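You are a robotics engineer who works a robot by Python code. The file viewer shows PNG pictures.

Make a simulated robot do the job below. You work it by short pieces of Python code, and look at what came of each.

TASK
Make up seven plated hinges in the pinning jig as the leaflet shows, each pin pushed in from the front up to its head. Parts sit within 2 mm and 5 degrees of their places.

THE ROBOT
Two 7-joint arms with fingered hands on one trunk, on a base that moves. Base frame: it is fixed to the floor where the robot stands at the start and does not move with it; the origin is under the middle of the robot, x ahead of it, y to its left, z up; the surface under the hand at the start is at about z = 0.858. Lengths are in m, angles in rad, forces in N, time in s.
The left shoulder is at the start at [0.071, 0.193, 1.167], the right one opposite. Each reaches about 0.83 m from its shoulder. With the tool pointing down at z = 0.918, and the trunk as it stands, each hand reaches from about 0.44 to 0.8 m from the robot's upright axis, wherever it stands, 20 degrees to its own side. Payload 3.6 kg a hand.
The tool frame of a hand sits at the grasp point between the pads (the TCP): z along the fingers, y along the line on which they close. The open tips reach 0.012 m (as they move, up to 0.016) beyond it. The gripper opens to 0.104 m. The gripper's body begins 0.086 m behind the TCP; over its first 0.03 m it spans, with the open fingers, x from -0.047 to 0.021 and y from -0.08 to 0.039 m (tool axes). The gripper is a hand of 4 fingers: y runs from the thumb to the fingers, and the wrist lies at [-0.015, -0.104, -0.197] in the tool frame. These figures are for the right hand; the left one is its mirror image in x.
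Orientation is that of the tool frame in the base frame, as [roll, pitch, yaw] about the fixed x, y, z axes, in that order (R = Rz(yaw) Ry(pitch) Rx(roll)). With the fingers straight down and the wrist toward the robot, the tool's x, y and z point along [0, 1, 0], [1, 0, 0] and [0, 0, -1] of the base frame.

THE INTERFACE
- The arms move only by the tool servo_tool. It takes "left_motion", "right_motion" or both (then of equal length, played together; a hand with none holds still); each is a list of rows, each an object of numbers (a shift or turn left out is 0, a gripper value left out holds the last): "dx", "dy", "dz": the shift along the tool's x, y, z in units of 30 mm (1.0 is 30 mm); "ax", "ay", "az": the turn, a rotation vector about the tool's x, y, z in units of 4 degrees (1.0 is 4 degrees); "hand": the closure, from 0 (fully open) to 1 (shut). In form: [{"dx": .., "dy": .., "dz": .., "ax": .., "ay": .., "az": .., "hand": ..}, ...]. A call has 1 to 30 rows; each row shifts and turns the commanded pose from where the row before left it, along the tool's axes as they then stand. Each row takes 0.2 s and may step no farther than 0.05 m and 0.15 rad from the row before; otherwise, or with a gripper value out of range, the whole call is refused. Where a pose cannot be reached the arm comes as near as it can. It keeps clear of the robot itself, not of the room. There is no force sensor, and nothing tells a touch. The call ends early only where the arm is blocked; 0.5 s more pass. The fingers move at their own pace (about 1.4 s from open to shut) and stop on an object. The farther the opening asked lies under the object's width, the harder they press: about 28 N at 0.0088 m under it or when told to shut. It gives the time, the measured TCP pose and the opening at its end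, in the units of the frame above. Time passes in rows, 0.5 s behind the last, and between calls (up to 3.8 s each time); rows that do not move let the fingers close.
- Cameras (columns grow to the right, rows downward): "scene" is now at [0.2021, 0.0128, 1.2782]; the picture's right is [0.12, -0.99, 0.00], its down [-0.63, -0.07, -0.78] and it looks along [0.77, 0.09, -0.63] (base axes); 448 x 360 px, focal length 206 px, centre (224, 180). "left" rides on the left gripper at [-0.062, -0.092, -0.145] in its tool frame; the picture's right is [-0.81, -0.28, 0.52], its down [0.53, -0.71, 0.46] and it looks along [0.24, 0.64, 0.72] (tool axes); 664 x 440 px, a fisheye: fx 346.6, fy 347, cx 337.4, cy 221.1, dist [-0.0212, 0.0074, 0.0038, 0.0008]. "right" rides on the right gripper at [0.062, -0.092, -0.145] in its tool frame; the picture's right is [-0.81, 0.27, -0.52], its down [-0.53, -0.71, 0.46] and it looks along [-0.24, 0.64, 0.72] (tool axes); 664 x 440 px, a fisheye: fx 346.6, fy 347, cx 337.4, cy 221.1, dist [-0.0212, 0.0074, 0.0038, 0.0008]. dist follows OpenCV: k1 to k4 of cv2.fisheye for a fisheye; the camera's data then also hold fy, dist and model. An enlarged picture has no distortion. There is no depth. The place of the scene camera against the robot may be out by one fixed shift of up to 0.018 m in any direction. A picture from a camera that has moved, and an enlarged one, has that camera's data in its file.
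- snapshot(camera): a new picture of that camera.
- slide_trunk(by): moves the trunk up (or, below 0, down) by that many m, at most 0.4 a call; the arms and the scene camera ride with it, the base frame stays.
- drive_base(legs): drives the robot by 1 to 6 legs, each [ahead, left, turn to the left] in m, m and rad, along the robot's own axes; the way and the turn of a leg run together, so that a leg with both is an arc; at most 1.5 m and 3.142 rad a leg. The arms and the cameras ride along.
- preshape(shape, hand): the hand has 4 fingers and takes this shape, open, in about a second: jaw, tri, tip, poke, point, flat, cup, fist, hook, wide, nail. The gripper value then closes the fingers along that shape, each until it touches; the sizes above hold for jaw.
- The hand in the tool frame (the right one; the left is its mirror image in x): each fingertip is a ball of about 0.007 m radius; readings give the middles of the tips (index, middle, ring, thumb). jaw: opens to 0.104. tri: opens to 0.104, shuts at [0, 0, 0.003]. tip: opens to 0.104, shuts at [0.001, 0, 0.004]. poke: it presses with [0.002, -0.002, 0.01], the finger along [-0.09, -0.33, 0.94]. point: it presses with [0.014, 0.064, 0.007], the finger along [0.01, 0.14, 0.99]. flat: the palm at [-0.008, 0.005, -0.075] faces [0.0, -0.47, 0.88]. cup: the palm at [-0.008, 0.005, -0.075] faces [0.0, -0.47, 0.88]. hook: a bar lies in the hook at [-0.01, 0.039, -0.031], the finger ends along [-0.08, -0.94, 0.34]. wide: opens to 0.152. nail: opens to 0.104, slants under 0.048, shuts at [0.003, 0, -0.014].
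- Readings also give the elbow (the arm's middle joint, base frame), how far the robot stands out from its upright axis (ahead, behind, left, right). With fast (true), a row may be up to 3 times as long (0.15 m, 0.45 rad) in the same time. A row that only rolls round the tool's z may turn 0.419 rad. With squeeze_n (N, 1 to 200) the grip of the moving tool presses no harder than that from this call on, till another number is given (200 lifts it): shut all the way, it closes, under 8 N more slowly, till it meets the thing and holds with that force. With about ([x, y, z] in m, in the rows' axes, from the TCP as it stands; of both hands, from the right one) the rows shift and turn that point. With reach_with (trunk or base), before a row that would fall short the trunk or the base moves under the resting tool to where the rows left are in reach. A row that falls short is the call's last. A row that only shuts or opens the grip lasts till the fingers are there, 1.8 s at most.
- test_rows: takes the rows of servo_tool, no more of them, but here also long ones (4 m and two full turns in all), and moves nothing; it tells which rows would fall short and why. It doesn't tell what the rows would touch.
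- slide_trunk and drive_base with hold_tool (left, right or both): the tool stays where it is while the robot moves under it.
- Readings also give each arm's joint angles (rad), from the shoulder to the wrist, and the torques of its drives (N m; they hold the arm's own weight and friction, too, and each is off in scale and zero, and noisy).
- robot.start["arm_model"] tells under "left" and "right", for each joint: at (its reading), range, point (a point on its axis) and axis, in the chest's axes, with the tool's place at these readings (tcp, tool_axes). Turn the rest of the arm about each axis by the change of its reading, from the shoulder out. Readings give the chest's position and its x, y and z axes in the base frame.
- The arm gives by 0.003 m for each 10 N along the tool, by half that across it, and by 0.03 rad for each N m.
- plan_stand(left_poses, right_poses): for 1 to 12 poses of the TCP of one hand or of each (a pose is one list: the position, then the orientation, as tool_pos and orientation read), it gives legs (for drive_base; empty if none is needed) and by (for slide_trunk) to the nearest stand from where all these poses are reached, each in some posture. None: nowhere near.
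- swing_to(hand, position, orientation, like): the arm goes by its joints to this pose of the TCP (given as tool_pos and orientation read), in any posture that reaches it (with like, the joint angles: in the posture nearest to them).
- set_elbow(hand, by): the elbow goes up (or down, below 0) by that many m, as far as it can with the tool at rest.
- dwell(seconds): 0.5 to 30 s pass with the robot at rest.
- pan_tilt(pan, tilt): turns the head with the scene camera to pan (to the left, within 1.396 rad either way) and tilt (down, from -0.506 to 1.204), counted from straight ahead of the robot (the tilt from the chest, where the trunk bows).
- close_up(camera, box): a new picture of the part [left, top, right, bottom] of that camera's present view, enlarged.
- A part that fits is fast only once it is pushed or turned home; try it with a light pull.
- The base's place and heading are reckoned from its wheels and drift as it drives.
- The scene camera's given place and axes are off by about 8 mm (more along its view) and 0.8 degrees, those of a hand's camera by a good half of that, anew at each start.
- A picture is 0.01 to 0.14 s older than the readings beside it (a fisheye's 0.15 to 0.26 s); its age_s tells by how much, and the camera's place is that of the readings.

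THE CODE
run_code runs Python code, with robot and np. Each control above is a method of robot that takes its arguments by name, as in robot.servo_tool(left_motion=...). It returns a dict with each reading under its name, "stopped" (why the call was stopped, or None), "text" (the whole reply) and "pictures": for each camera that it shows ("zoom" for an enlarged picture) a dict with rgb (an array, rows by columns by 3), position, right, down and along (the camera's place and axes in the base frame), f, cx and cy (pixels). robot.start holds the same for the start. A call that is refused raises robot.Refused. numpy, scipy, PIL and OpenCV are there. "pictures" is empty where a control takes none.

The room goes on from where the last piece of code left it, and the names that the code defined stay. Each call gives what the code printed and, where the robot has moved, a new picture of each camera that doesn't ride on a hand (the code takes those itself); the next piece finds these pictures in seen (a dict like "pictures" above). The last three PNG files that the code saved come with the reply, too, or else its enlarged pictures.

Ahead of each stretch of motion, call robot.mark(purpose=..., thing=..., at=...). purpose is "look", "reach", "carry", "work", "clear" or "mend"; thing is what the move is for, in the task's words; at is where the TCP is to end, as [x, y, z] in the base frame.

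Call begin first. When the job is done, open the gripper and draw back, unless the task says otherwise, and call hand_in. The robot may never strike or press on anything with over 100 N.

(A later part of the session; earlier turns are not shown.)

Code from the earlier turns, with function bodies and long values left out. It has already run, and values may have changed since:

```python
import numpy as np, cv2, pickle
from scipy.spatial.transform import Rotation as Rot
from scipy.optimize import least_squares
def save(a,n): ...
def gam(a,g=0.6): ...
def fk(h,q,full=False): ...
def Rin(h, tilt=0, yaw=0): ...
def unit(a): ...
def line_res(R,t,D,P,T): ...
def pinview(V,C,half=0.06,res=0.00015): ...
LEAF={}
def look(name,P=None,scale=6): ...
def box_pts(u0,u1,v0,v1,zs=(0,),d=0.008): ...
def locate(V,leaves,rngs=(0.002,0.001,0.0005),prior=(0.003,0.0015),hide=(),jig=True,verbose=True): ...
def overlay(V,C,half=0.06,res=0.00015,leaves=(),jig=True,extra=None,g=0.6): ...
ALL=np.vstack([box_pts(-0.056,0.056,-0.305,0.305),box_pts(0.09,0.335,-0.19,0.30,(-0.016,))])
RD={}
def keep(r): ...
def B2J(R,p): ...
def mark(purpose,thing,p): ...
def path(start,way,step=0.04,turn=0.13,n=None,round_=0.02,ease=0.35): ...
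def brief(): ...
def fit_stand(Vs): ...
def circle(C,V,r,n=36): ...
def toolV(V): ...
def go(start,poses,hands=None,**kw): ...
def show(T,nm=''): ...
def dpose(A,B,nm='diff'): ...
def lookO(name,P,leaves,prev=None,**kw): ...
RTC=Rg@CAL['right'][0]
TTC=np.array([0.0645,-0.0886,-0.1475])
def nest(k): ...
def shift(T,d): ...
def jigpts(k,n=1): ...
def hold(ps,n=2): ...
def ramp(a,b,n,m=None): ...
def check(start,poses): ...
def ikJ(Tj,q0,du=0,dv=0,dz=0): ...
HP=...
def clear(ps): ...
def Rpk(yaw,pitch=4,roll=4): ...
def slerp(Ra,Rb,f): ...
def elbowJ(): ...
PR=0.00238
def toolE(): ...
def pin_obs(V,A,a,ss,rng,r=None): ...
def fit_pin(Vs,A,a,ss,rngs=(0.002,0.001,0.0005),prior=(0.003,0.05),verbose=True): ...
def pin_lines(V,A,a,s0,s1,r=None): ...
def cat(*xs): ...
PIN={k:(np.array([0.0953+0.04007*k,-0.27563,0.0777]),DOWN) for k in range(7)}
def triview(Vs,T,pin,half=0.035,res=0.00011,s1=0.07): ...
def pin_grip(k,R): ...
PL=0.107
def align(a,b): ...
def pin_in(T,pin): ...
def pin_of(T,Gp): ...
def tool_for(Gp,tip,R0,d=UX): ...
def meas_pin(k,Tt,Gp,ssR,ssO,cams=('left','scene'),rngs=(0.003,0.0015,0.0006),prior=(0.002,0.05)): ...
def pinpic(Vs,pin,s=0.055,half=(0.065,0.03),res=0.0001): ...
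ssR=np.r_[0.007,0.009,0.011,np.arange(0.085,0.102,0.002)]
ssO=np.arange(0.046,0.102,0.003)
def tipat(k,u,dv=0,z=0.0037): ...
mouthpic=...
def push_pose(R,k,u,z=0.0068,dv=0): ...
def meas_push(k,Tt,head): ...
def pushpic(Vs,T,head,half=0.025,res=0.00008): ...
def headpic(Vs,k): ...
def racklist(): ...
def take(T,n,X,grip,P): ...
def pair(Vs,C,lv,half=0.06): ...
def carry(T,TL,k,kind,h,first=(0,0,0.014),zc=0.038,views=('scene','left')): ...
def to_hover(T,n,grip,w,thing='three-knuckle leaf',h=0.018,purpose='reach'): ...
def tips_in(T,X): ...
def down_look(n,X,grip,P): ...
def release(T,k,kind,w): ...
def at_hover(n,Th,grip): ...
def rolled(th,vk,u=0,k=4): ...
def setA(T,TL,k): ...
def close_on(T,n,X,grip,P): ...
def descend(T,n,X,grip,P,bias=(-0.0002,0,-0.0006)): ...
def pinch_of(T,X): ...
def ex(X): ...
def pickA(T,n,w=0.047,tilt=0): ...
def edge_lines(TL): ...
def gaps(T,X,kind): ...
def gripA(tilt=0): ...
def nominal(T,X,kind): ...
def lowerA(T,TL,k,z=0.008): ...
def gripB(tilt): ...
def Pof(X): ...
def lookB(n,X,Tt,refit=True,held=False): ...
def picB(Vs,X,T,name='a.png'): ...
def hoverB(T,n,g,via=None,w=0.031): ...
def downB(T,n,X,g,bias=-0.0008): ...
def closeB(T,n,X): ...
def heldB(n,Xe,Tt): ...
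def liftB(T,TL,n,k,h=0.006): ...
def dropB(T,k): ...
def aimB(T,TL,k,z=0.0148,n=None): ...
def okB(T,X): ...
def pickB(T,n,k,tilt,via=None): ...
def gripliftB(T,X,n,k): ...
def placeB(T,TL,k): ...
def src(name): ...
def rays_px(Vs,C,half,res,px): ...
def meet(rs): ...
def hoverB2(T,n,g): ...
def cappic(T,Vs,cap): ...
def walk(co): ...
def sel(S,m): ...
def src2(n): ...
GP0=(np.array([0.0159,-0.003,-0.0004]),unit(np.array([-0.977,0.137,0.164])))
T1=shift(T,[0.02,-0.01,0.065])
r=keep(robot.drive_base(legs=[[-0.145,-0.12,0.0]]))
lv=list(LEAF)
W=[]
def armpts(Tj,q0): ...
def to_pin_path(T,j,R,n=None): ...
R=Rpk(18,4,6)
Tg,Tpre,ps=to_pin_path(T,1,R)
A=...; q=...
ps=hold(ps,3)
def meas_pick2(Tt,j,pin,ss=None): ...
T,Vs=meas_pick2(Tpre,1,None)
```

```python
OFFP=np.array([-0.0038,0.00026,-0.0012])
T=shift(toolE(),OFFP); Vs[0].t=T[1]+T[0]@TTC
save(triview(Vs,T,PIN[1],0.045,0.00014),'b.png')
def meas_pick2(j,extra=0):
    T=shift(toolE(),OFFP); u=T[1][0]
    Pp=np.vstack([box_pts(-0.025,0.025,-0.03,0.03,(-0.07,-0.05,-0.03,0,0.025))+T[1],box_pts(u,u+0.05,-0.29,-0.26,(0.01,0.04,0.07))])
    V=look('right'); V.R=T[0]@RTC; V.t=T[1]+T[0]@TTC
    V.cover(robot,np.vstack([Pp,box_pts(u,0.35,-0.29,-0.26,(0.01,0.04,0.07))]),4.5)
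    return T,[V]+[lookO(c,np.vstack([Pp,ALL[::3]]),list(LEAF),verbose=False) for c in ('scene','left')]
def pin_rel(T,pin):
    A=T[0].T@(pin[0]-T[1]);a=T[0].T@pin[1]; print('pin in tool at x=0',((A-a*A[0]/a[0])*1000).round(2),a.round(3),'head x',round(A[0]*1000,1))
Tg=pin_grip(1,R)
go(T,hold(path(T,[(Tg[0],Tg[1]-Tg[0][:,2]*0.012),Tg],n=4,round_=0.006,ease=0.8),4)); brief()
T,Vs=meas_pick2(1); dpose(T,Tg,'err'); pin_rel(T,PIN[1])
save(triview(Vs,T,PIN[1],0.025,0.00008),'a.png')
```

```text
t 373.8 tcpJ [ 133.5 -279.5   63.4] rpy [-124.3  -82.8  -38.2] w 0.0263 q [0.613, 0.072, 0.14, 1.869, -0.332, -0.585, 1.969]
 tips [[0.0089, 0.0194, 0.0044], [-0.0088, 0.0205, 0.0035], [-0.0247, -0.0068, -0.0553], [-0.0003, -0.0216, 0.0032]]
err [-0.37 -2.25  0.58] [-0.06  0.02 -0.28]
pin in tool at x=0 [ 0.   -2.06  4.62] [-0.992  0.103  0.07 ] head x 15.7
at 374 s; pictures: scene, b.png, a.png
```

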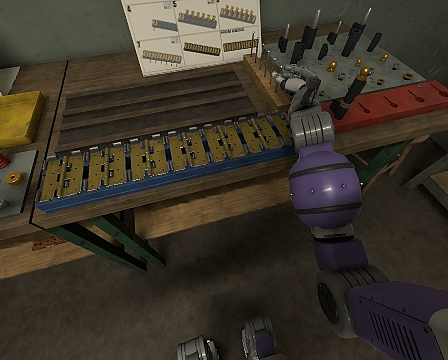

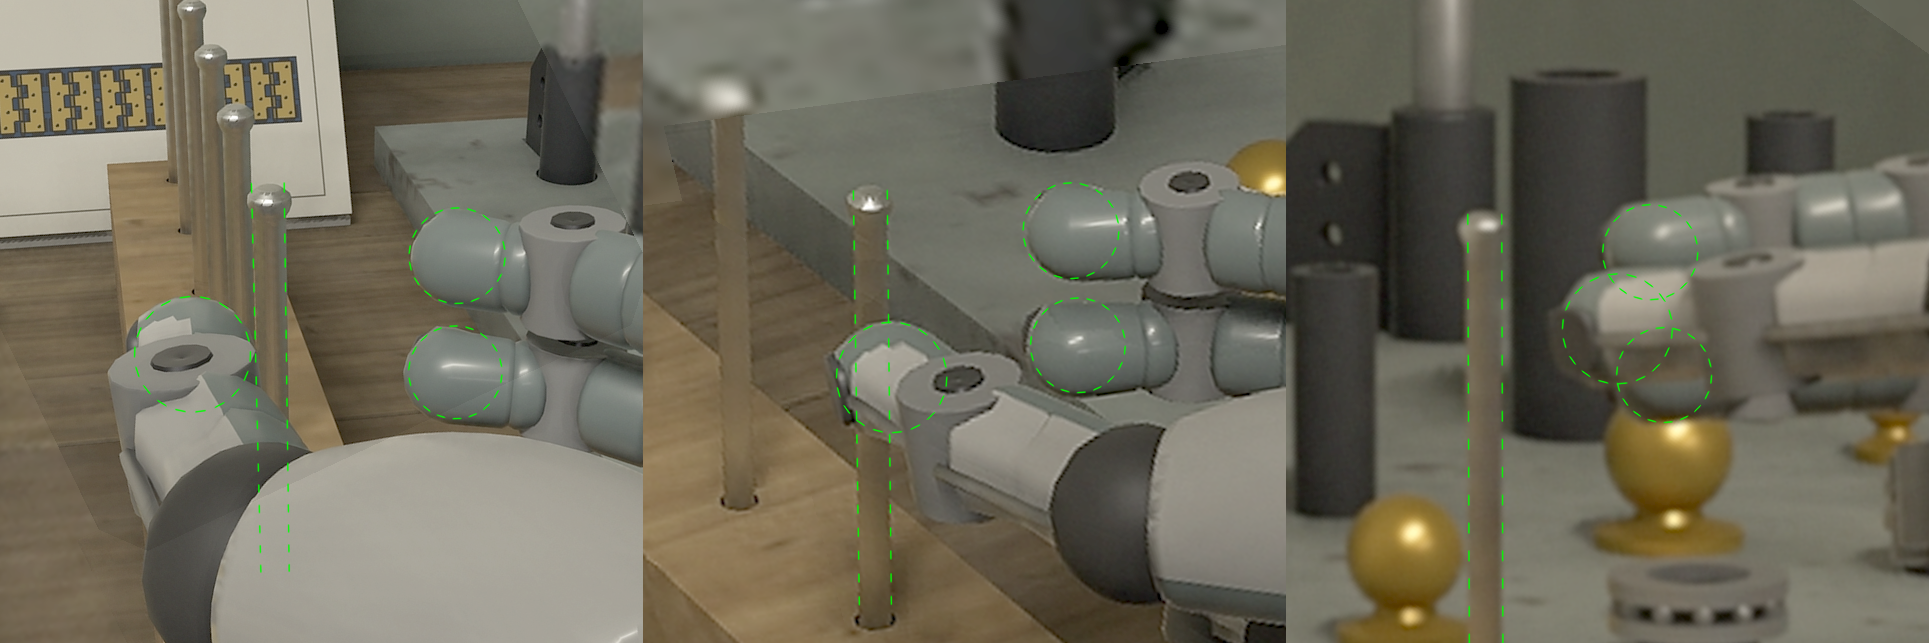

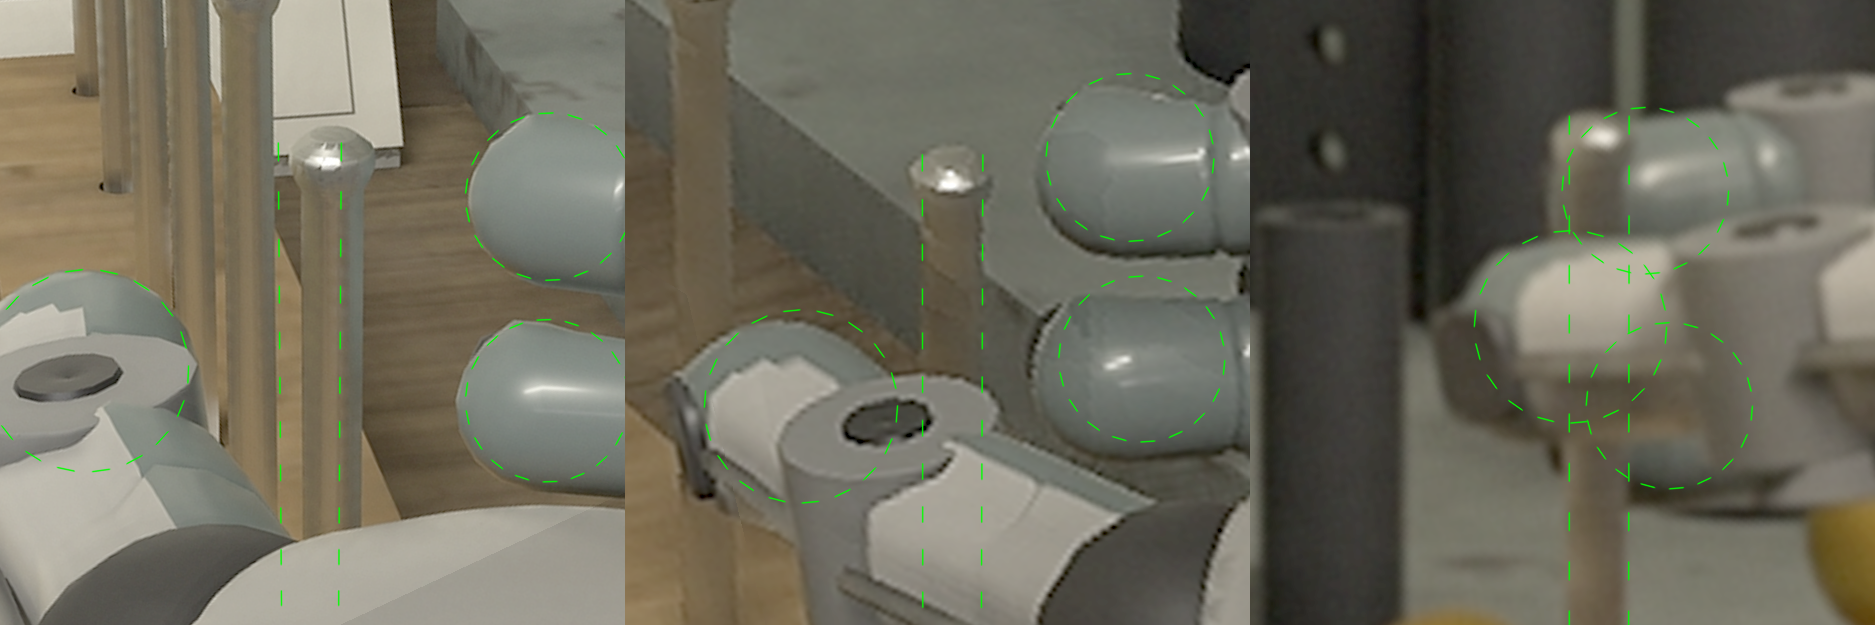

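```python
T=shift(T,[0.00045,0.0016,-0.0011]); Cc=Vs[0].t-T[0]@TTC+T[0][:,2]*0.008
rs=rays_px(Vs,Cc,0.025,0.00008,[(68,377),(263,422),(522,226)])
rs[0]=(T[1]+T[0]@TTC,rs[0][1]); Vs[0].t=rs[0][0]
x,e=meet(rs); CAPT=(x-T[1])@T[0]; print(CAPT*1000,e)
import cv2
def capray(V,c,half=0.008,res=0.00005,dbg=None):
    p=pinview(V,np.array(c,float),half,res); G=p.pts(); im=gam(V.sample(G),0.6); gr=cv2.GaussianBlur(im.astype(np.float32).mean(2),(0,0),1.5); best=None
    for th in np.arange(70,135,5):
        m=(gr<th).astype(np.uint8); n,lab,st,cen=cv2.connectedComponentsWithStats(m)
        for i in range(1,n):
            x0,y0,w,h,a=st[i]
            if x0==0 or y0==0 or x0+w==m.shape[1] or y0+h==m.shape[0] or not 0.0052<max(w,h)*res<0.0085 or a<600: continue
            hull=cv2.convexHull(np.argwhere(lab==i)[:,::-1].astype(np.int32)); M=cv2.moments(hull)
            if best is None or M['m00']>best[0]: best=(M['m00'],M['m10']/M['m00'],M['m01']/M['m00'],hull)
    if best is not None:
        im=cv2.polylines(np.ascontiguousarray(im),[best[3]],True,(0,255,0),1)
    if dbg is not None: dbg.append(im)
    if best is None: return None
    return rays_px([V],c,half,res,[best[1:3]])[0][1]
dbg=[]; d=[capray(V,x,dbg=dbg) for V in Vs]; print([None if q is None else round(1000*np.linalg.norm(np.cross(x-V.t,q)),2) for q,V in zip(d,Vs)])
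D,ok,e,wd=pin_obs(Vs[0],*PIN[1],np.arange(0.007,0.03,0.002),0.003); print(ok,(e*1000).round(2),(wd*1000).round(2))
save(np.hstack(dbg),'b.png'); save(triview(Vs,T,PIN[1],0.025,0.00008),'a.png'); pin_rel(T,PIN[1])
```

```text
[  8.1086 -31.5071 -16.3288] [np.float64(0.31), np.float64(0.22), np.float64(0.34)]
[np.float64(0.37), np.float64(0.15), np.float64(0.29)]
[ True  True  True  True  True  True  True  True  True  True  True  True] [-0.05 -0.05 -0.08 -0.13 -0.08 -0.1  -0.1  -0.1  -0.1  -0.1  -0.13 -0.13] [4.82 4.82 4.77 4.77 4.87 4.82 4.82 4.82 4.82 4.82 4.77 4.77]
pin in tool at x=0 [ 0.   -0.67  3.72] [-0.992  0.103  0.07 ] head x 16.8
at 374 s; pictures: b.png, a.png
```

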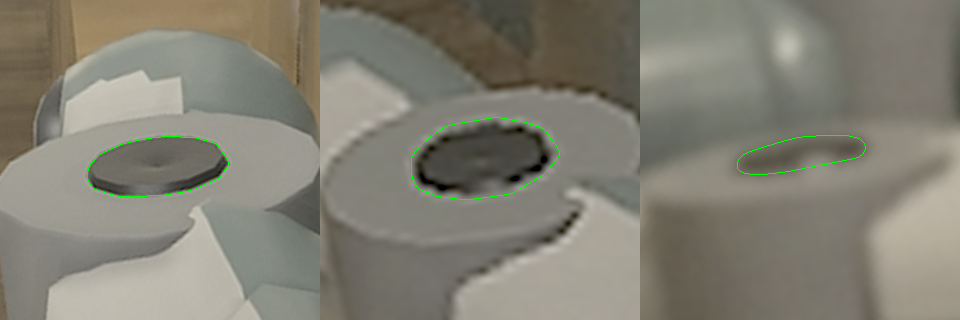

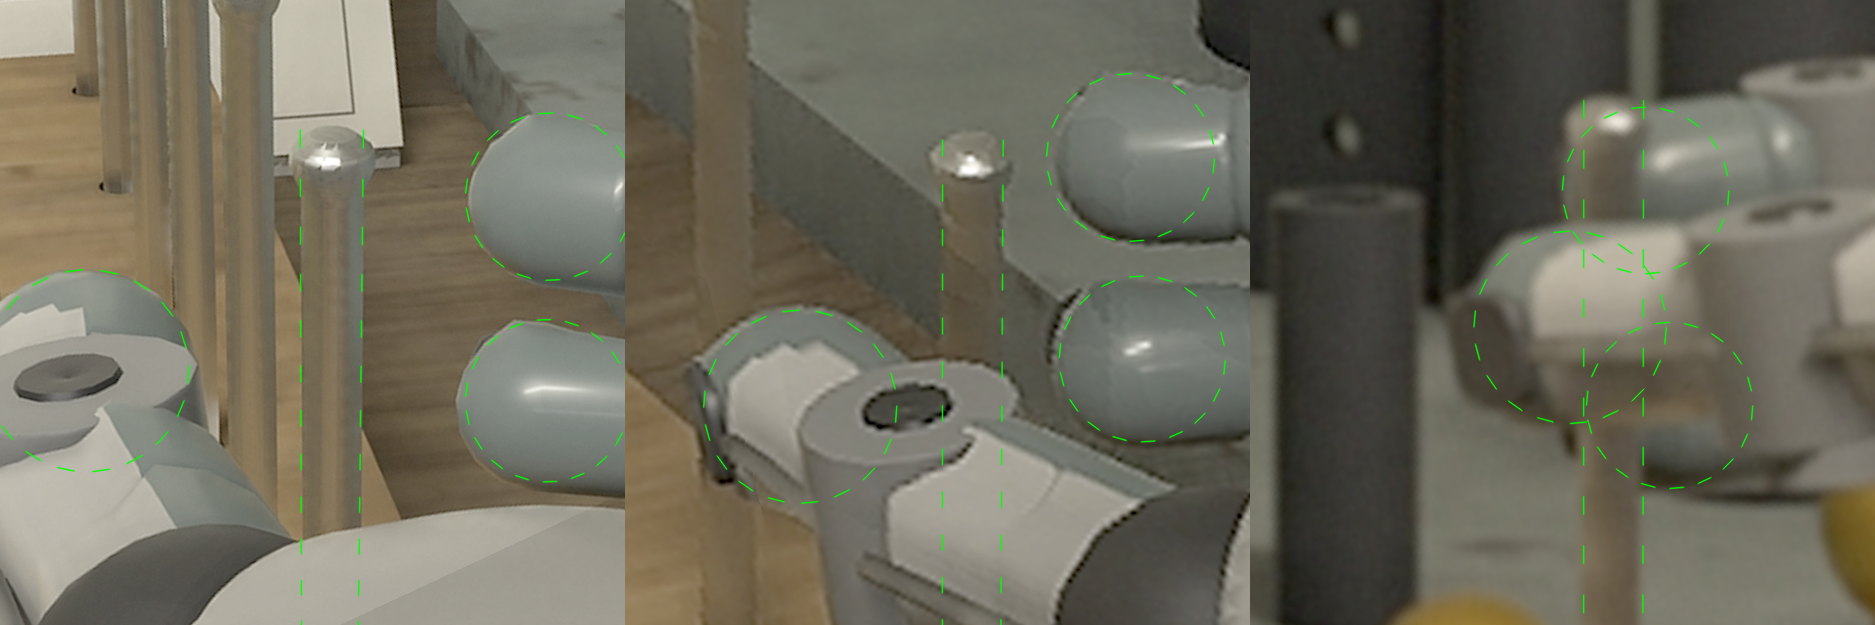

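```python
def fit_pick(T,Vs,pin,use_pin=True):
    dbg=[]; c=T[0]@CAPT+T[1]; V=Vs[0]; V.R=T[0]@RTC; V.t=T[1]+T[0]@TTC
    d0=capray(V,c,dbg=dbg); cap=CAPT if d0 is None else TTC+(T[0].T@d0)*np.linalg.norm(CAPT-TTC)
    c=T[0]@cap+T[1]; obs=[(W.t,capray(W,c,0.009,0.00005625,dbg=dbg)) for W in Vs[1:]]
    ss=np.arange(0.007,0.024,0.002)
    if use_pin: D,ok,e,wd=pin_obs(V,*pin,ss,0.004); ok&=np.abs(wd-0.0048)<0.0004; ok&=np.abs(e-np.median(e[ok]))<0.0003 if ok.any() else ok
    def f(x):
        o=list(x/0.003)
        for (t,d),sg in zip(obs,(0.0002,0.0003)):
            if d is not None: o+=list(np.cross(c+x-t,d)/sg)
        if use_pin and ok.sum()>2: o+=list(line_res(V.R,V.t+x,D[ok],pin[0]+np.outer(ss[ok],pin[1]),np.tile(pin[1],(ok.sum(),1)))/0.0002/np.sqrt(ok.sum()))
        return o
    s=least_squares(f,np.zeros(3),x_scale=1e-3); T=shift(T,s.x); V.t=V.t+s.x
    print('caps',[d0 is not None]+[o[1] is not None for o in obs],'pin pts',int(ok.sum()) if use_pin else 0,'shift',(s.x*1000).round(2),'res',np.abs(s.fun[3:]).max().round(1) if len(s.fun)>3 else None)
    return T,dbg
Tf,dbg=fit_pick(shift(T,[0.001,-0.002,0.001]),Vs,PIN[1]); dpose(Tf,T,'test')
Tg=shift(T,T[0][:,2]*0.001)
go(T,[Tg]*6,[None,1.0,None,None,None,None],squeeze_n=8); brief()
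T,Vs=meas_pick2(1); T,dbg=fit_pick(T,Vs,PIN[1],use_pin=False); dpose(T,Tg,'err')
pin=fit_pin(Vs,*PIN[1],[np.r_[0.005,0.007,0.009,0.011],np.r_[0.006,np.arange(0.036,0.068,0.003)],np.r_[0.006,np.arange(0.032,0.068,0.003)]]); pin_rel(T,pin); print(pin)
save(np.hstack(dbg),'b.png'); save(triview(Vs,T,pin,0.025,0.00008),'a.png')
```

```text
caps [True, True, True] pin pts 9 shift [-4.02  3.32  2.85] res 7.5
test [-3.02  1.32  3.85] [0. 0. 0.]
t 376.1 tcpJ [ 134.4 -276.6   62.7] rpy [-124.3  -82.8  -38.2] w 0.0027 q [0.613, 0.093, 0.119, 1.862, -0.356, -0.592, 2.014]
 tips [[0.0093, 0.0049, 0.0043], [-0.0078, 0.0066, 0.0038], [-0.025, -0.0068, -0.062], [-0.0002, -0.0091, 0.0022]]
caps [False, True, True] pin pts 0 shift [-5.02  9.38  6.31] res 1.6
err [-5.56 10.45  6.77] [0. 0. 0.]
pin [('right', 0, 0, 0), ('scene', 12, 11, 4.84), ('left', 14, 12, 4.56)]
pin in tool at x=0 [ 0.   10.48  4.06] [-0.991  0.103  0.082] head x 11.3
(array([ 0.1343, -0.2754,  0.0777]), array([ 0.0107,  0.0036, -0.9999]))
at 376 s; pictures: scene, b.png, a.png
```

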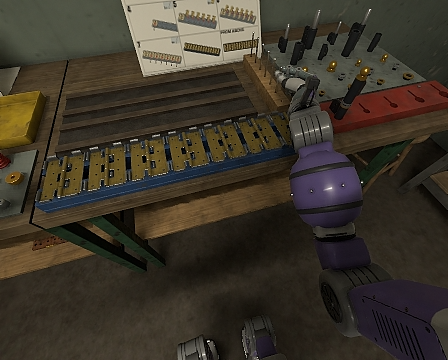

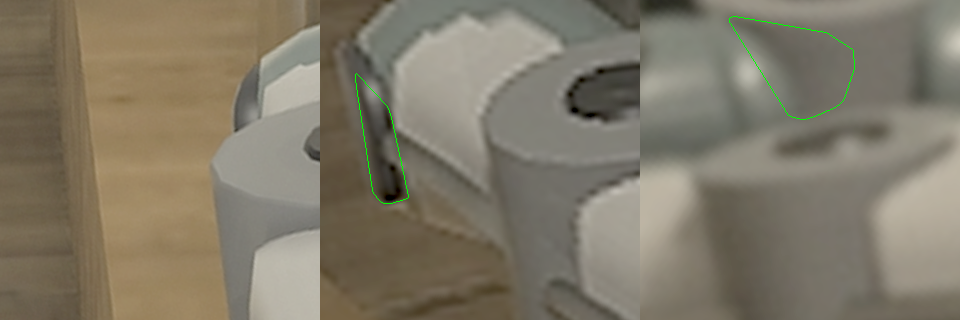

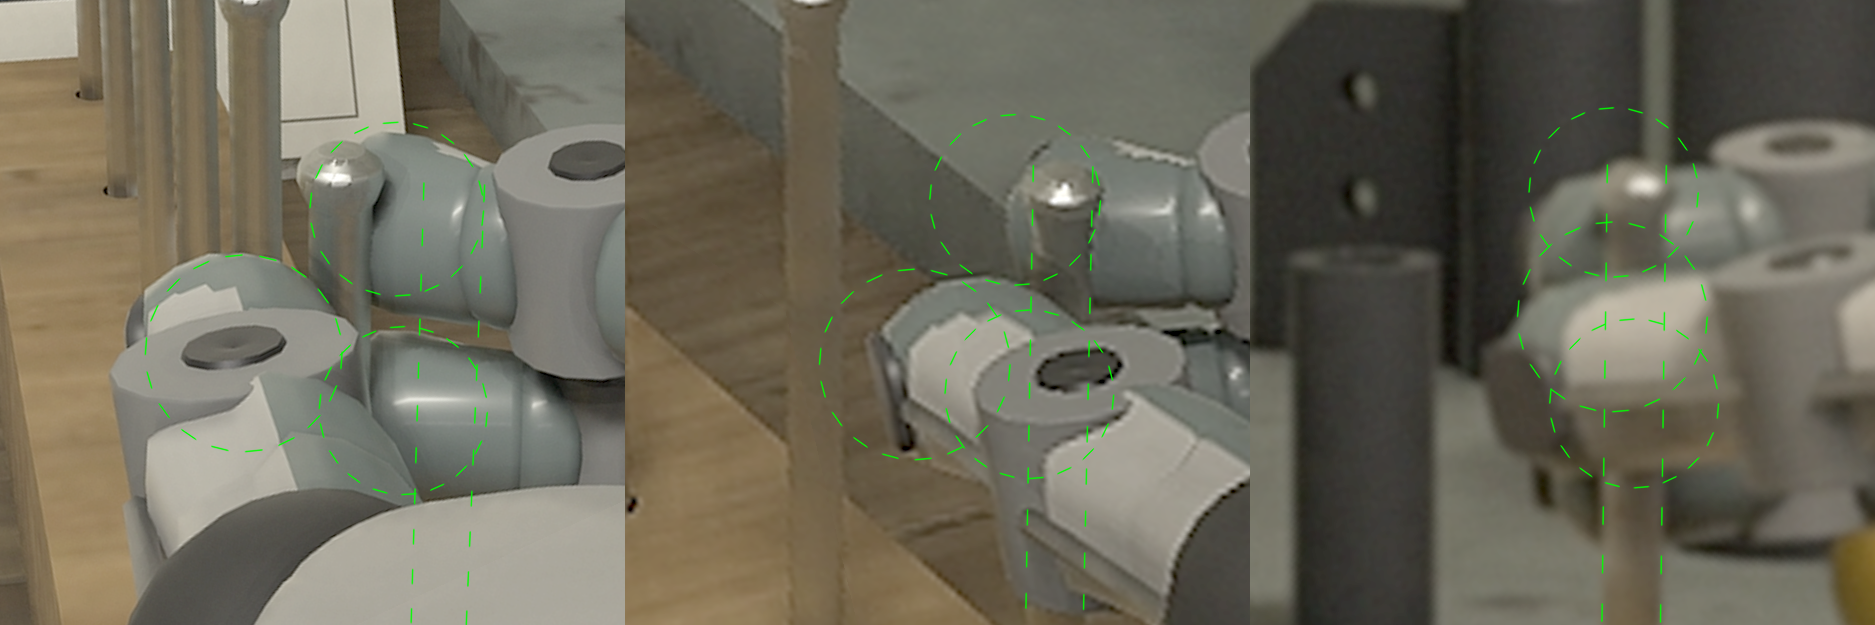

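```python
def capray(V,c,nrm,half=0.009,res=0.00005625,dbg=None):
    p=pinview(V,np.array(c,float),half,res); G=p.pts(); im=gam(V.sample(G),0.6); gr=cv2.GaussianBlur(im.astype(np.float32).mean(2),(0,0),1.5); best=None
    cs=abs(unit(c-V.t)@nrm); A0=(np.pi*0.00335**2*cs+0.0067*0.0005)/res**2
    hor=unit(np.cross(c-V.t,nrm)); ex=unit(G[0,1]-G[0,0]); ey=unit(G[1,0]-G[0,0]); h2=np.array([hor@ex,hor@ey])
    for th in np.arange(70,150,4):
        m=(gr<th).astype(np.uint8); n,lab,st,cen=cv2.connectedComponentsWithStats(m)
        for i in range(1,n):
            x0,y0,w,h,a=st[i]
            if x0==0 or y0==0 or x0+w==m.shape[1] or y0+h==m.shape[0] or a<500: continue
            hull=cv2.convexHull(np.argwhere(lab==i)[:,::-1].astype(np.int32)); M=cv2.moments(hull); L=np.ptp(hull[:,0]@h2)*res
            q=np.array([M['m10'],M['m01']])/M['m00']; sc=abs(L/0.0069-1)*3+abs(M['m00']/A0-1)+np.linalg.norm(q-m.shape[0]/2)*res/0.03
            if sc<0.6 and (best is None or sc<best[0]): best=(sc,q[0],q[1],hull)
    if best is not None: im=cv2.polylines(np.ascontiguousarray(im),[best[3]],True,(0,255,0),1)
    if dbg is not None: dbg.append(im)
    return None if best is None else rays_px([V],c,half,res,[best[1:3]])[0][1]
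def fit_pick(T,Vs,pin,use_pin=True):
    dbg=[]; cap0=CAPT+[0,0.85*(RD['right_fingertips'][3][1]+0.0216),0]; V=Vs[0]; V.R=T[0]@RTC; V.t=T[1]+T[0]@TTC; nrm=T[0][:,0]
    d0=capray(V,T[0]@cap0+T[1],nrm,dbg=dbg)
    if d0 is None: cap=cap0
    else: d=T[0].T@d0; cap=TTC+d*(d@(cap0-TTC))
    c=T[0]@cap+T[1]; obs=[(W.t,capray(W,c,nrm,dbg=dbg)) for W in Vs[1:]]
    ss=np.arange(0.007,0.024,0.002); ok=np.zeros(len(ss),bool)
    if use_pin:
        D,ok,e,wd=pin_obs(V,*pin,ss,0.004); ok&=np.abs(wd-0.0048)<0.0004
        if ok.any(): ok&=np.abs(e-np.median(e[ok]))<0.0003
    def f(x):
        o=list(x/0.003)
        for (t,d),sg in zip(obs,(0.0002,0.0003)):
            if d is not None: o+=list(np.cross(c+x-t,d)/sg)
        if ok.sum()>2: o+=list(line_res(V.R,V.t+x,D[ok],pin[0]+np.outer(ss[ok],pin[1]),np.tile(pin[1],(ok.sum(),1)))/0.0002/np.sqrt(ok.sum()))
        return o
    s=least_squares(f,np.zeros(3),x_scale=1e-3); T=shift(T,s.x); V.t=V.t+s.x
    print('caps',[d0 is not None]+[o[1] is not None for o in obs],(cap*1000).round(1),'pin pts',int(ok.sum()),'shift',(s.x*1000).round(2),'res',np.abs(s.fun[3:]).max().round(1) if len(s.fun)>3 else None)
    return T,dbg
T=shift(toolE(),OFFP); T,dbg=fit_pick(T,Vs,PIN[1],use_pin=False); dpose(T,Tg,'err')
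pin=fit_pin(Vs,*PIN[1],[np.r_[0.005,0.007,0.009,0.011],np.r_[0.006,np.arange(0.036,0.068,0.003)],np.r_[0.006,np.arange(0.032,0.068,0.003)]]); pin_rel(T,pin); print(pin)
save(np.hstack(dbg),'b.png'); save(triview(Vs,T,pin,0.025,0.00008),'a.png')
```

```text
caps [True, True, False] [  8.4 -19.9 -16.7] pin pts 0 shift [ 0.13 -0.3   0.47] res 0.0
err [-0.41  0.78  0.94] [0. 0. 0.]
pin [('right', 4, 2, 4.82), ('scene', 12, 9, 4.77), ('left', 14, 11, 4.51)]
pin in tool at x=0 [ 0.   -0.79  1.92] [-0.99   0.115  0.085] head x 15.8
(array([ 0.1339, -0.2749,  0.0777]), array([ 0.0178, -0.0065, -0.9998]))
at 376 s; pictures: b.png, a.png
```

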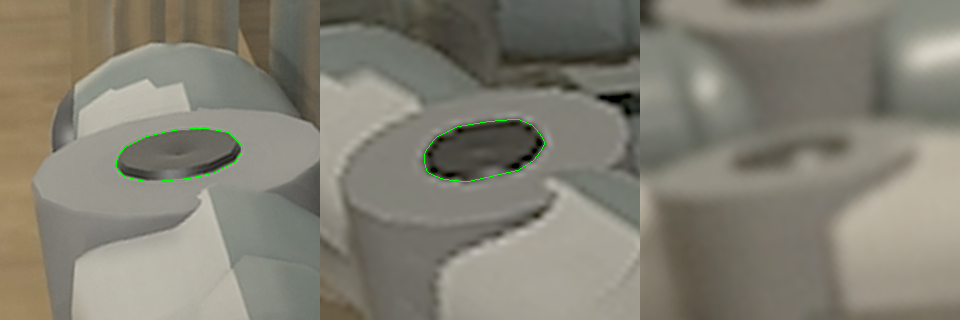

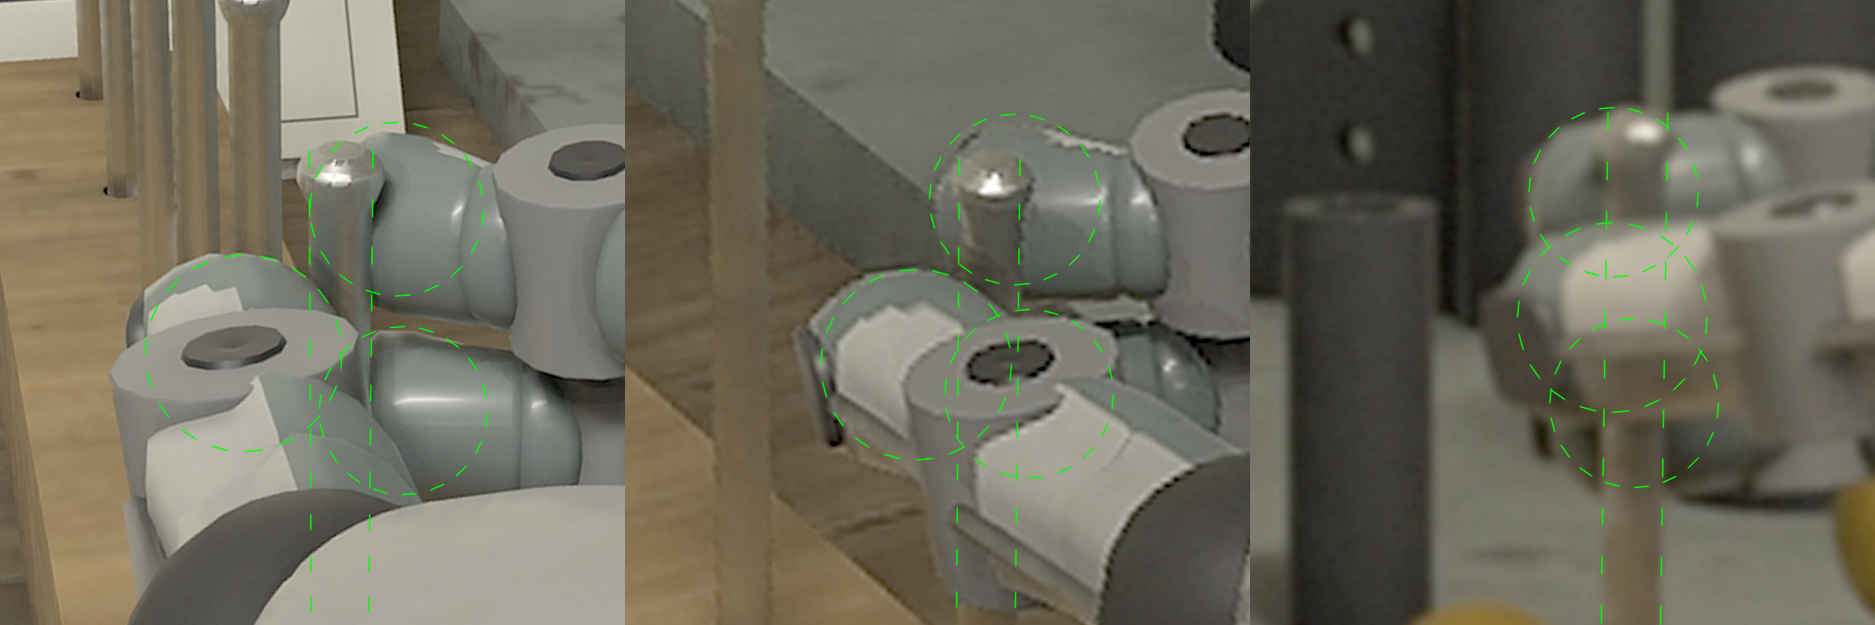

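```python
def lift_pin(T,pin,k):
    mark('carry','pin to hinge %d'%k,tool_for(GP0,tipat(k,-0.052),Rin('right'))[1])
    T1=shift(T,[-0.0004,0,0.052]); Gp=pin_in(T,pin)
    go(T,hold(path(T,[T1],n=5,ease=0.8),3)); brief()
    T=shift(toolE(),OFFP); u=T[1][0]; Pp=box_pts(-0.025,0.025,-0.03,0.03,(-0.1,-0.08,-0.06,-0.04,-0.02,0,0.025))+T[1]
    V=look('right'); V.R=T[0]@RTC; V.t=T[1]+T[0]@TTC; V.cover(robot,Pp,4.5)
    Vs=[V]+[lookO(c,np.vstack([Pp,ALL[::3]]),list(LEAF),verbose=False) for c in ('scene','left')]
    T,dbg=fit_pick(T,Vs,None,use_pin=False); dpose(T,T1,'err')
    pin=fit_pin(Vs,*pin_of(T,Gp),[np.r_[0.005,0.007,0.009,0.011],np.r_[0.006,np.arange(0.05,0.1,0.003)],np.r_[0.006,np.arange(0.032,0.1,0.003)]],(0.003,0.0015,0.0006)); pin_rel(T,pin); print('tip',((pin[0]+PL*pin[1])*1000).round(1))
    save(np.hstack([overlay(X,pin[0]+0.05*pin[1],(0.035,0.07),0.00014,jig=False,extra=cat(pin_lines(X,*pin,0.006,0.104),circle(pin[0]+(PL-PR)*pin[1],X,PR),circle(pin[0]+0.0026*pin[1],X,0.0033))) for X in Vs]),'a.png')
    return T,pin,Vs
T,pin,Vs=lift_pin(T,pin,2); Gp=pin_in(T,pin)
def carry_path(T,Gp,k,n=None,bow=0.0):
    Ge=(Gp[0],unit(np.array([Gp[1][0],Gp[1][1],max(Gp[1][2],0.13)])))
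    Tm=tool_for(Ge,tipat(k,-0.064,0,0.014),Rin('right')); p0=T[1]; p1=Tm[1]
    way=[(slerp(T[0],Tm[0],0.04),p0+[-0.02,0.02,0.012]),(slerp(T[0],Tm[0],0.55),np.r_[0.55*p1[0]+0.45*p0[0]+0.02,0.5*(p0[1]+p1[1])+bow,0.13]),(slerp(T[0],Tm[0],0.97),p1+[0.012,-0.01,0.045]),Tm]
    ps=path(T,way,step=0.044,turn=0.135,round_=0.05,ease=0.35,n=n)
    return Ge,Tm,ps
def report(T,ps,Gp=None,every=2):
    q=RD['right_joint angles']
    for Y in ps[::every]+[ps[-1]]:
        q,e,m,A=armpts(Y,q); Wp=HP[:,:3]@Y[0].T+Y[1]
        print((Y[1]*1000).round(0),'' if Gp is None else 'tip %s'%((lambda z:z[0]+PL*z[1])(pin_of(Y,Gp))*1000).round(0),'wrist',(Wp[0]*1000).round(0),'elbow',(A[3]*1000).round(0),round(e,4),round(m,2))
    S_=[T]+ps; print(len(ps),'rows; max turn',round(max(np.linalg.norm(Rot.from_matrix(a[0].T@b[0]).as_rotvec()) for a,b in zip(S_[:-1],S_[1:])),3),'step',round(max(np.linalg.norm(a[1]-b[1]) for a,b in zip(S_[:-1],S_[1:])),3),check(T,ps[:30]))
Ge,Tm,ps=carry_path(T,Gp,2); report(T,ps,Ge)
```

```text
t 377.9 tcpJ [ 133.3 -277.1  114.5] rpy [-124.3  -82.8  -38.2] w 0.002 q [0.668, 0.215, 0.042, 1.974, -0.318, -0.792, 2.079]
 tips [[0.0093, 0.0049, 0.0043], [-0.0078, 0.0066, 0.0038], [-0.0251, -0.0051, -0.0637], [-0.0002, -0.0091, 0.0022]]
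caps [True, True, False] [  8.5 -19.9 -16.7] pin pts 0 shift [0.58 0.48 0.53] res 0.0
err [-0.17  0.25 -0.09] [0. 0. 0.]
pin [('right', 4, 4, 4.84), ('scene', 18, 16, 4.74), ('left', 24, 23, 5.14)]
pin in tool at x=0 [ 0.   -0.7   1.98] [-0.996  0.067  0.063] head x 15.8
tip [ 132.1 -271.8   22.6]
[ 120. -263.  121.] tip [ 127. -262.   30.] wrist [-102. -234.  127.] elbow [-354. -213.  -17.] 0.0 0.47
[ 101. -237.  126.] tip [ 111. -246.   36.] wrist [-122. -235.  125.] elbow [-376. -231.  -18.] 0.0 0.4
[  85. -210.  127.] tip [  99. -230.   39.] wrist [-136. -239.  122.] elbow [-393. -260.  -14.] 0.0 0.36
[  68. -179.  127.] tip [  88. -211.   44.] wrist [-146. -243.  124.] elbow [-403. -297.   -2.] 0.0 0.33
[  49. -146.  128.] tip [  78. -187.   52.] wrist [-152. -244.  133.] elbow [-403. -341.   21.] 0.0 0.29
[  29. -111.  129.] tip [  68. -160.   62.] wrist [-152. -240.  149.] elbow [-388. -383.   54.] 0.0 0.26
[  8. -76. 129.] tip [  59. -128.   74.] wrist [-148. -229.  171.] elbow [-360. -415.   95.] 0.0 0.23
[-15. -37. 126.] tip [ 47. -89.  82.] wrist [-144. -206.  193.] elbow [-323. -427.  129.] 0.0 0.2
[-43.   8. 112.] tip [ 28. -40.  79.] wrist [-145. -167.  207.] elbow [-284. -413.  138.] 0.0 0.18
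[-71.  51.  98.] tip [ 9. 12. 76.] wrist [-146. -119.  222.] elbow [-240. -382.  139.] 0.0 0.18
[-96.  92.  85.] tip [-11.  62.  71.] wrist [-150.  -65.  235.] elbow [-197. -338.  146.] 0.0 0.22
[-120.  129.   73.] tip [-31. 111.  65.] wrist [-156.   -9.  245.] elbow [-159. -290.  167.] 0.0 0.28
[-141.  161.   59.] tip [-50. 153.  54.] wrist [-164.   43.  247.] elbow [-134. -241.  189.] 0.0 0.37
[-155.  175.   17.] tip [-64. 174.  14.] wrist [-173.   71.  214.] elbow [-136. -214.  172.] 0.0 0.45
[-155.  175.   17.] tip [-64. 174.  14.] wrist [-173.   71.  214.] elbow [-136. -214.  171.] 0.0 0.45
27 rows; max turn 0.131 step 0.028 True
at 378 s; pictures: scene, a.png
```

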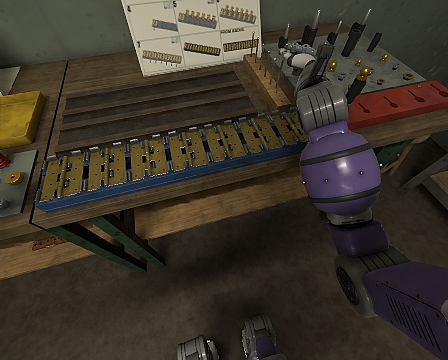

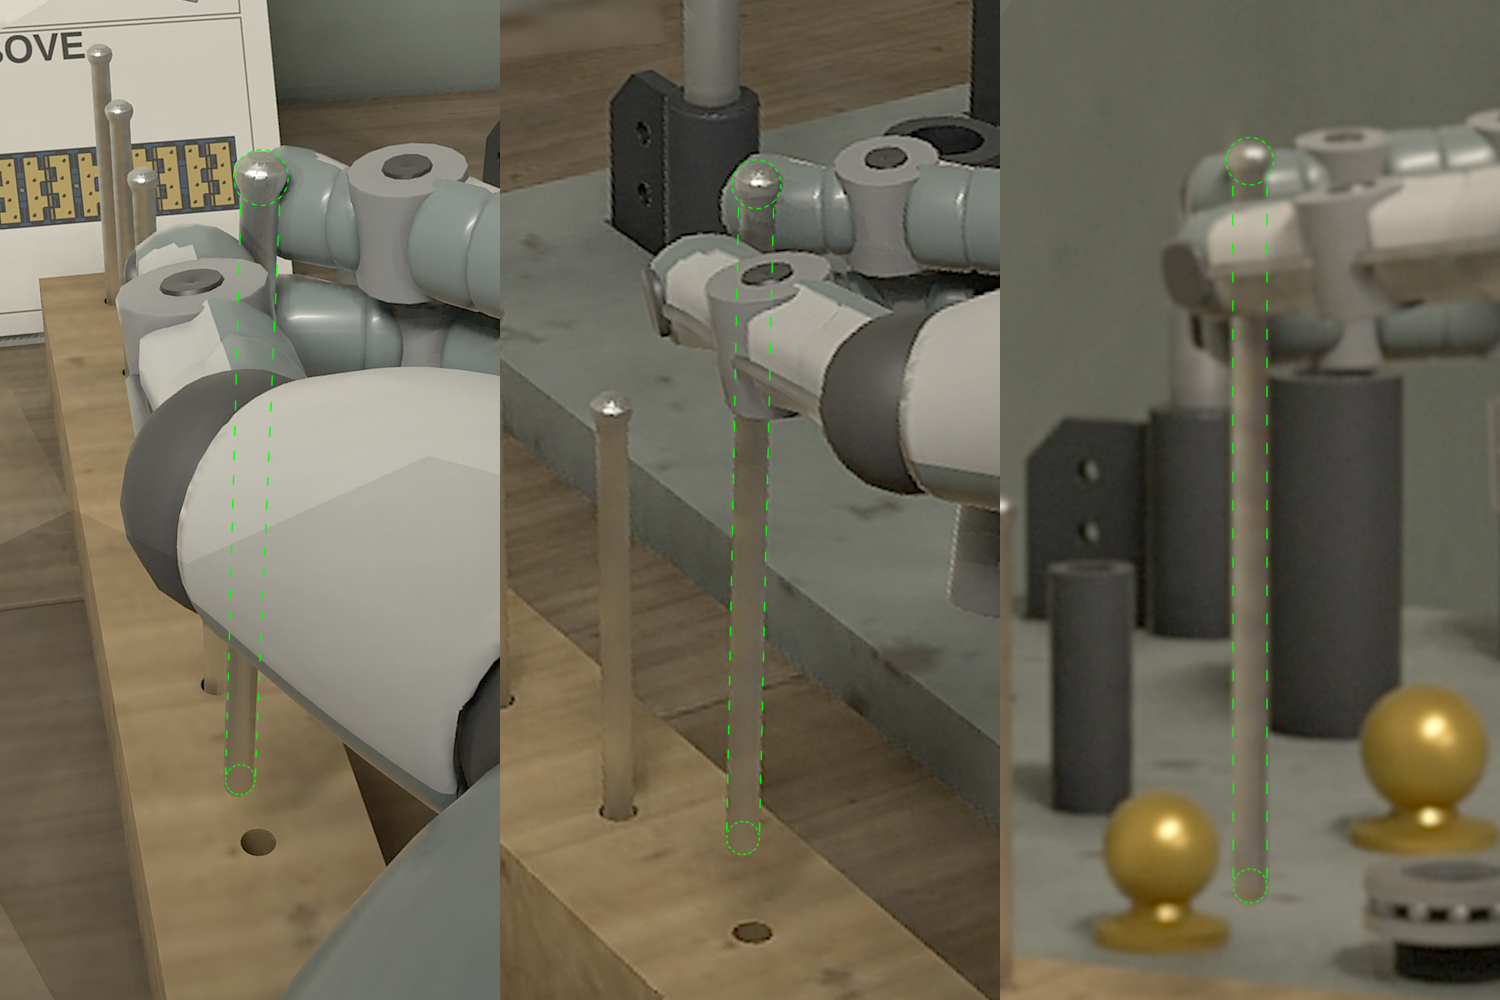

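```python
del PIN[1]
def pin_score(Vs,pin,sl):
    n=0
    for V,s_ in zip(Vs,sl):
        D,ok,e,wd=pin_obs(V,*pin,s_,0.0005); n+=int((ok&(np.abs(e)<0.0002)&(np.abs(wd-0.0048)<0.0006)).sum())
    return n
def views_at(k,Tt,Pp,cams=('left','scene'),verbose=True):
    lv=list(LEAF); V=look('right'); V.R=toolE()[0]@RTC; V.t=Tt[1]+toolE()[0]@TTC
    V.cover(robot,np.vstack([Pp,jigpts(k,1)]),4.5); locate(V,lv,(0.004,0.002,0.001,0.0005),prior=(0.003,0.002),verbose=verbose)
    T=toolV(V); dpose(T,Tt,'tool err'); dpose(T,toolE(),'vs reading')
    return T,[V]+[lookO(c,np.vstack([Pp,jigpts(k,1),ALL[::3]]),lv,verbose=verbose) for c in cams]
def find_pin(k,Tt,Gp,sl=None):
    pin=pin_of(Tt,Gp); Pp=np.vstack([pin[0]+np.outer(np.arange(-0.005,0.115,0.005),pin[1])+d for d in([0,0,0],[0,.012,0],[0,-.012,0],[0,0,.012],[0,0,-.012])])
    T,Vs=views_at(k,Tt,Pp); sl=sl or [ssR,ssO,ssO]; best=None; piv=Gp[0]+0.022*Gp[1]
    for dy in (0,-0.04,0.04,0.08):
        for dz in (0,-0.04,0.04,-0.08,0.08):
            a=unit(Gp[1]+[0,dy,dz])
            try: p=fit_pin(Vs,*pin_of(T,(piv-0.022*a,a)),sl,(0.003,0.0015,0.0006),(0.002,0.05),verbose=False)
            except Exception: continue
            sc=pin_score(Vs,p,sl)
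            if best is None or sc>best[0]: best=(sc,p)
    pin=fit_pin(Vs,*best[1],sl,(0.0006,),(0.002,0.05)); pin_report(T,pin,k); print('score',best[0])
    return T,pin,Vs
def pin_report(T,pin,k):
    G2=pin_in(T,pin); print('in tool',((G2[0]-G2[1]*G2[0][0]/G2[1][0])*1000).round(2),G2[1].round(4),'| tip',((pin[0]+PL*pin[1]-nest(k)[1])*1000).round(2),'dir',pin[1])
go(T,hold(ps,3)); brief(); print('elbow',elbowJ())
T,pin,Vs=find_pin(2,Tm,Ge)
save(pinpic(Vs,pin,half=(0.075,0.035),res=0.00013),'a.png')
```

```text
t 384.0 tcpJ [-155.5  172.9   17.4] rpy [179.7   7.5 176.2] w 0.0019 q [1.946, 0.22, -1.716, 2.07, 0.991, -0.925, 0.469]
 tips [[0.0093, 0.0049, 0.0043], [-0.0078, 0.0066, 0.0038], [-0.0251, -0.0051, -0.0637], [-0.0002, -0.0091, 0.0022]]
elbow [-0.1185 -0.2166  0.2494]
right n 306 in 270 med 0.060 rot [-2.8  1.2 -2.6] shift [-1.56 -1.43 -1.73] sd [0.29 0.25 0.39]
tool err [-1.51 -2.04 -2.07] [-0.16  0.02 -0.11]
vs reading [-1.6  -0.12 -0.54] [-0.16  0.07 -0.15]
left n 745 in 611 med 0.085 rot [ 0.2 -0.4  0.1] shift [-0.11 -0.1   0.09] sd [0.24 0.11 0.26]
scene n 625 in 519 med 0.068 rot [ 0.8  2.4 -2.1] shift [-0.41  1.58  1.43] sd [0.23 0.13 0.21]
pin [('right', 12, 12, 4.46), ('left', 19, 19, 4.94), ('scene', 10, 2, 4.66)]
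in tool [ 0.   -0.81  0.6 ] [-0.9847  0.0006  0.1743] | tip [-65.75  -8.33  10.17] dir [ 0.9966 -0.0678 -0.0457]
score 35
at 384 s; pictures: scene, a.png
```

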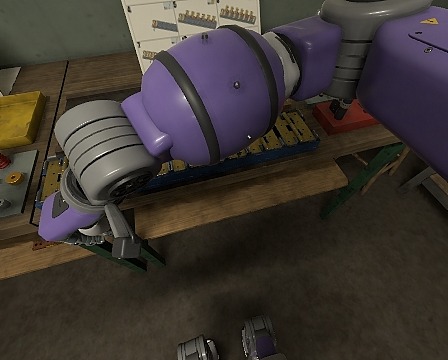

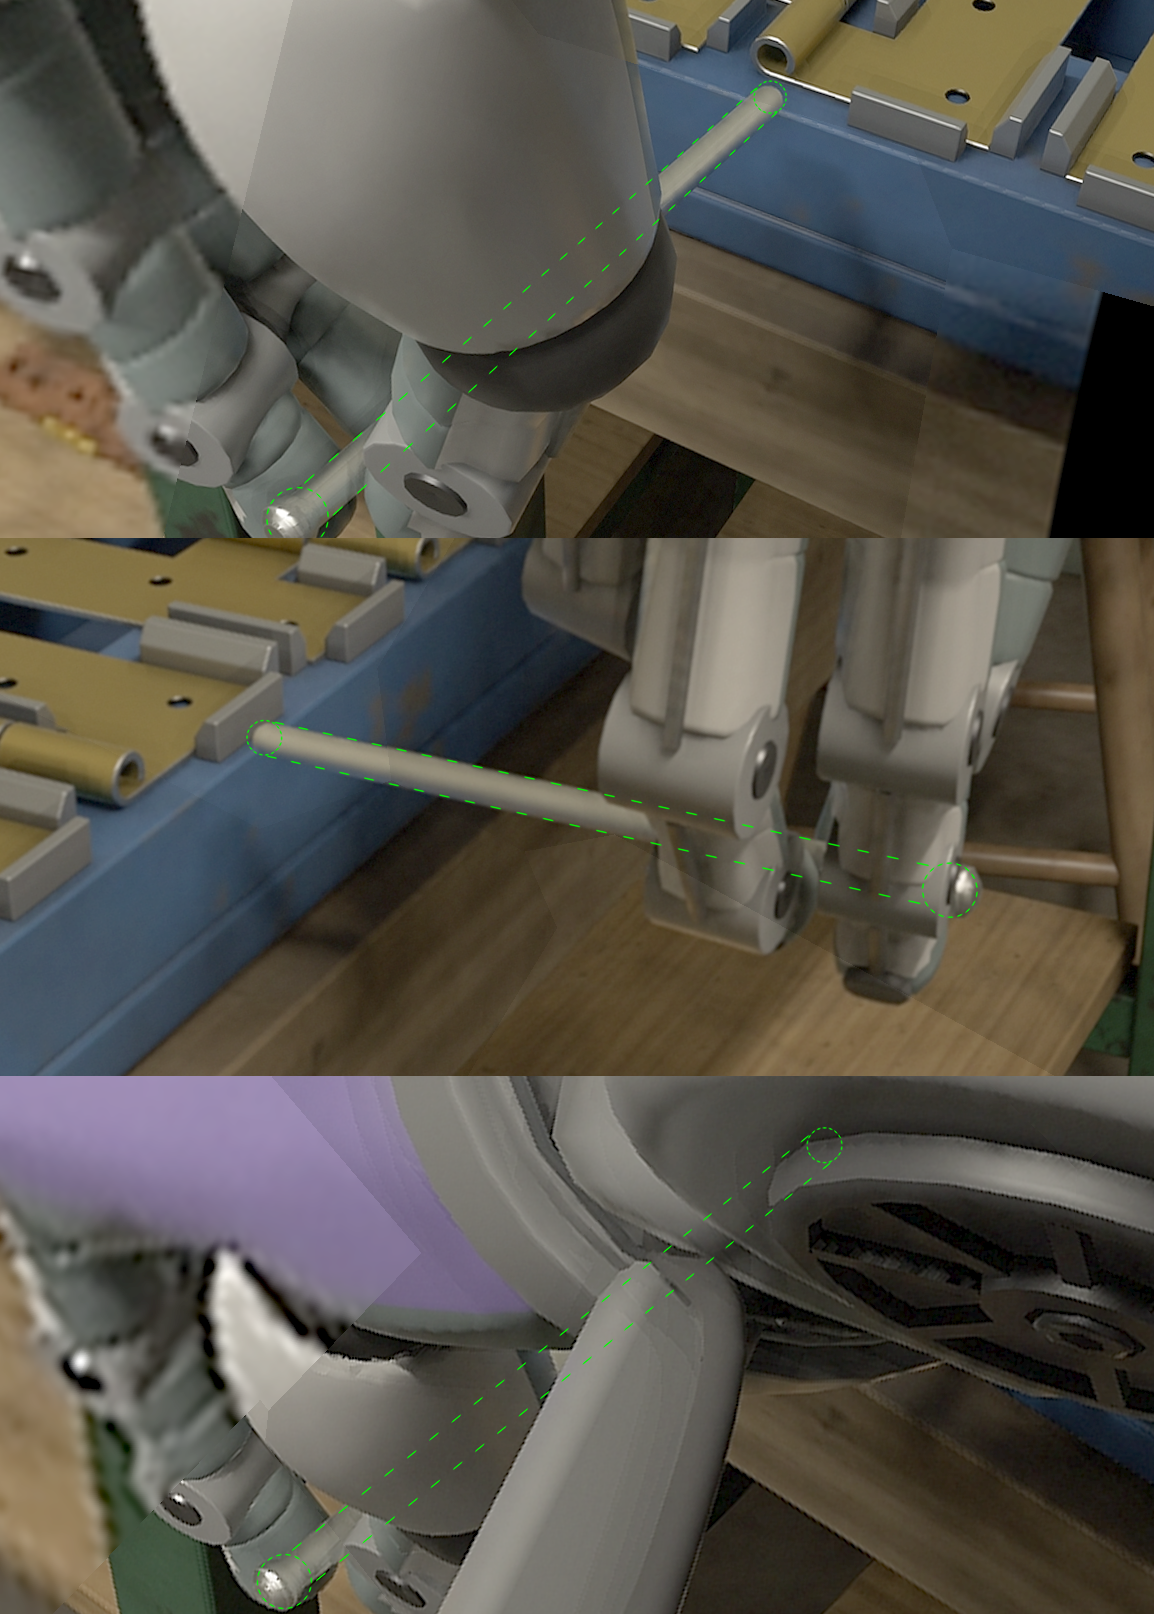

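```python
SL=[ssR,ssO,np.r_[0.007,0.009,0.011,0.013]]
def track_pin(k,Tt,Gp,sl=None,rngs=(0.002,0.001,0.0005),prior=(0.001,0.03)):
    pin=pin_of(Tt,Gp); Pp=np.vstack([pin[0]+np.outer(np.arange(-0.005,0.115,0.005),pin[1])+d for d in([0,0,0],[0,.006,0],[0,-.006,0])])
    T,Vs=views_at(k,Tt,Pp,verbose=False)
    pin=fit_pin(Vs,*pin_of(T,Gp),sl or SL,rngs,prior); pin_report(T,pin,k)
    return T,pin,Vs
pin=fit_pin(Vs,*pin,SL,(0.001,0.0005)); pin_report(T,pin,2)
Gp=pin_in(T,pin)
Ta=tool_for(Gp,tipat(2,-0.0545,0,0.0042),T[0]); show(Ta)
ps=hold(path(T,[shift(Ta,[-0.004,0,0.001]),Ta],n=4,round_=0.004,ease=0.8),4)
print([((lambda q:q[0]+PL*q[1]-nest(2)[1])(pin_of(Y,Gp))*1000).round(1).tolist() for Y in ps[:-4]])
go(T,ps); brief()
T,pin,Vs=track_pin(2,Ta,Gp)
save(mouthpic(Vs[:2],pin,2,res=0.00003),'a.png')
```

```text
pin [('right', 12, 10, 4.44), ('left', 19, 19, 4.94), ('scene', 4, 3, 4.69)]
in tool [ 0.   -0.69  0.55] [-0.9846 -0.0009  0.1749] | tip [-65.75  -8.36  10.17] dir [ 0.9965 -0.0694 -0.0463]
 [-146.    175.09    4.74] [ 179.82   10.07 -179.98]
[[-64.2, -6.7, 9.2], [-61.5, -3.5, 7.3], [-58.7, -0.4, 5.4], [-54.5, 0.0, 4.2]]
t 385.7 tcpJ [-144.2  174.6    7. ] rpy [ 179.8   10.2 -179.9] w 0.0019 q [1.969, 0.211, -1.759, 2.03, 0.995, -0.859, 0.379]
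 tips [[0.0093, 0.0049, 0.0043], [-0.0078, 0.0066, 0.0038], [-0.0251, -0.0051, -0.0637], [-0.0002, -0.0091, 0.0022]]
tool err [0.92 0.96 0.04] [ 0.01 -0.19 -0.02]
vs reading [-1.24  1.18 -0.4 ] [ 0.   -0.09 -0.14]
pin [('right', 12, 9, 4.56), ('left', 19, 19, 4.89), ('scene', 4, 3, 4.56)]
in tool [ 0.   -0.82  0.47] [-0.984  -0.0006  0.1783] | tip [-53.58   0.82   4.29] dir [ 1.     -0.0001 -0.0002]
at 386 s; pictures: scene, a.png
```

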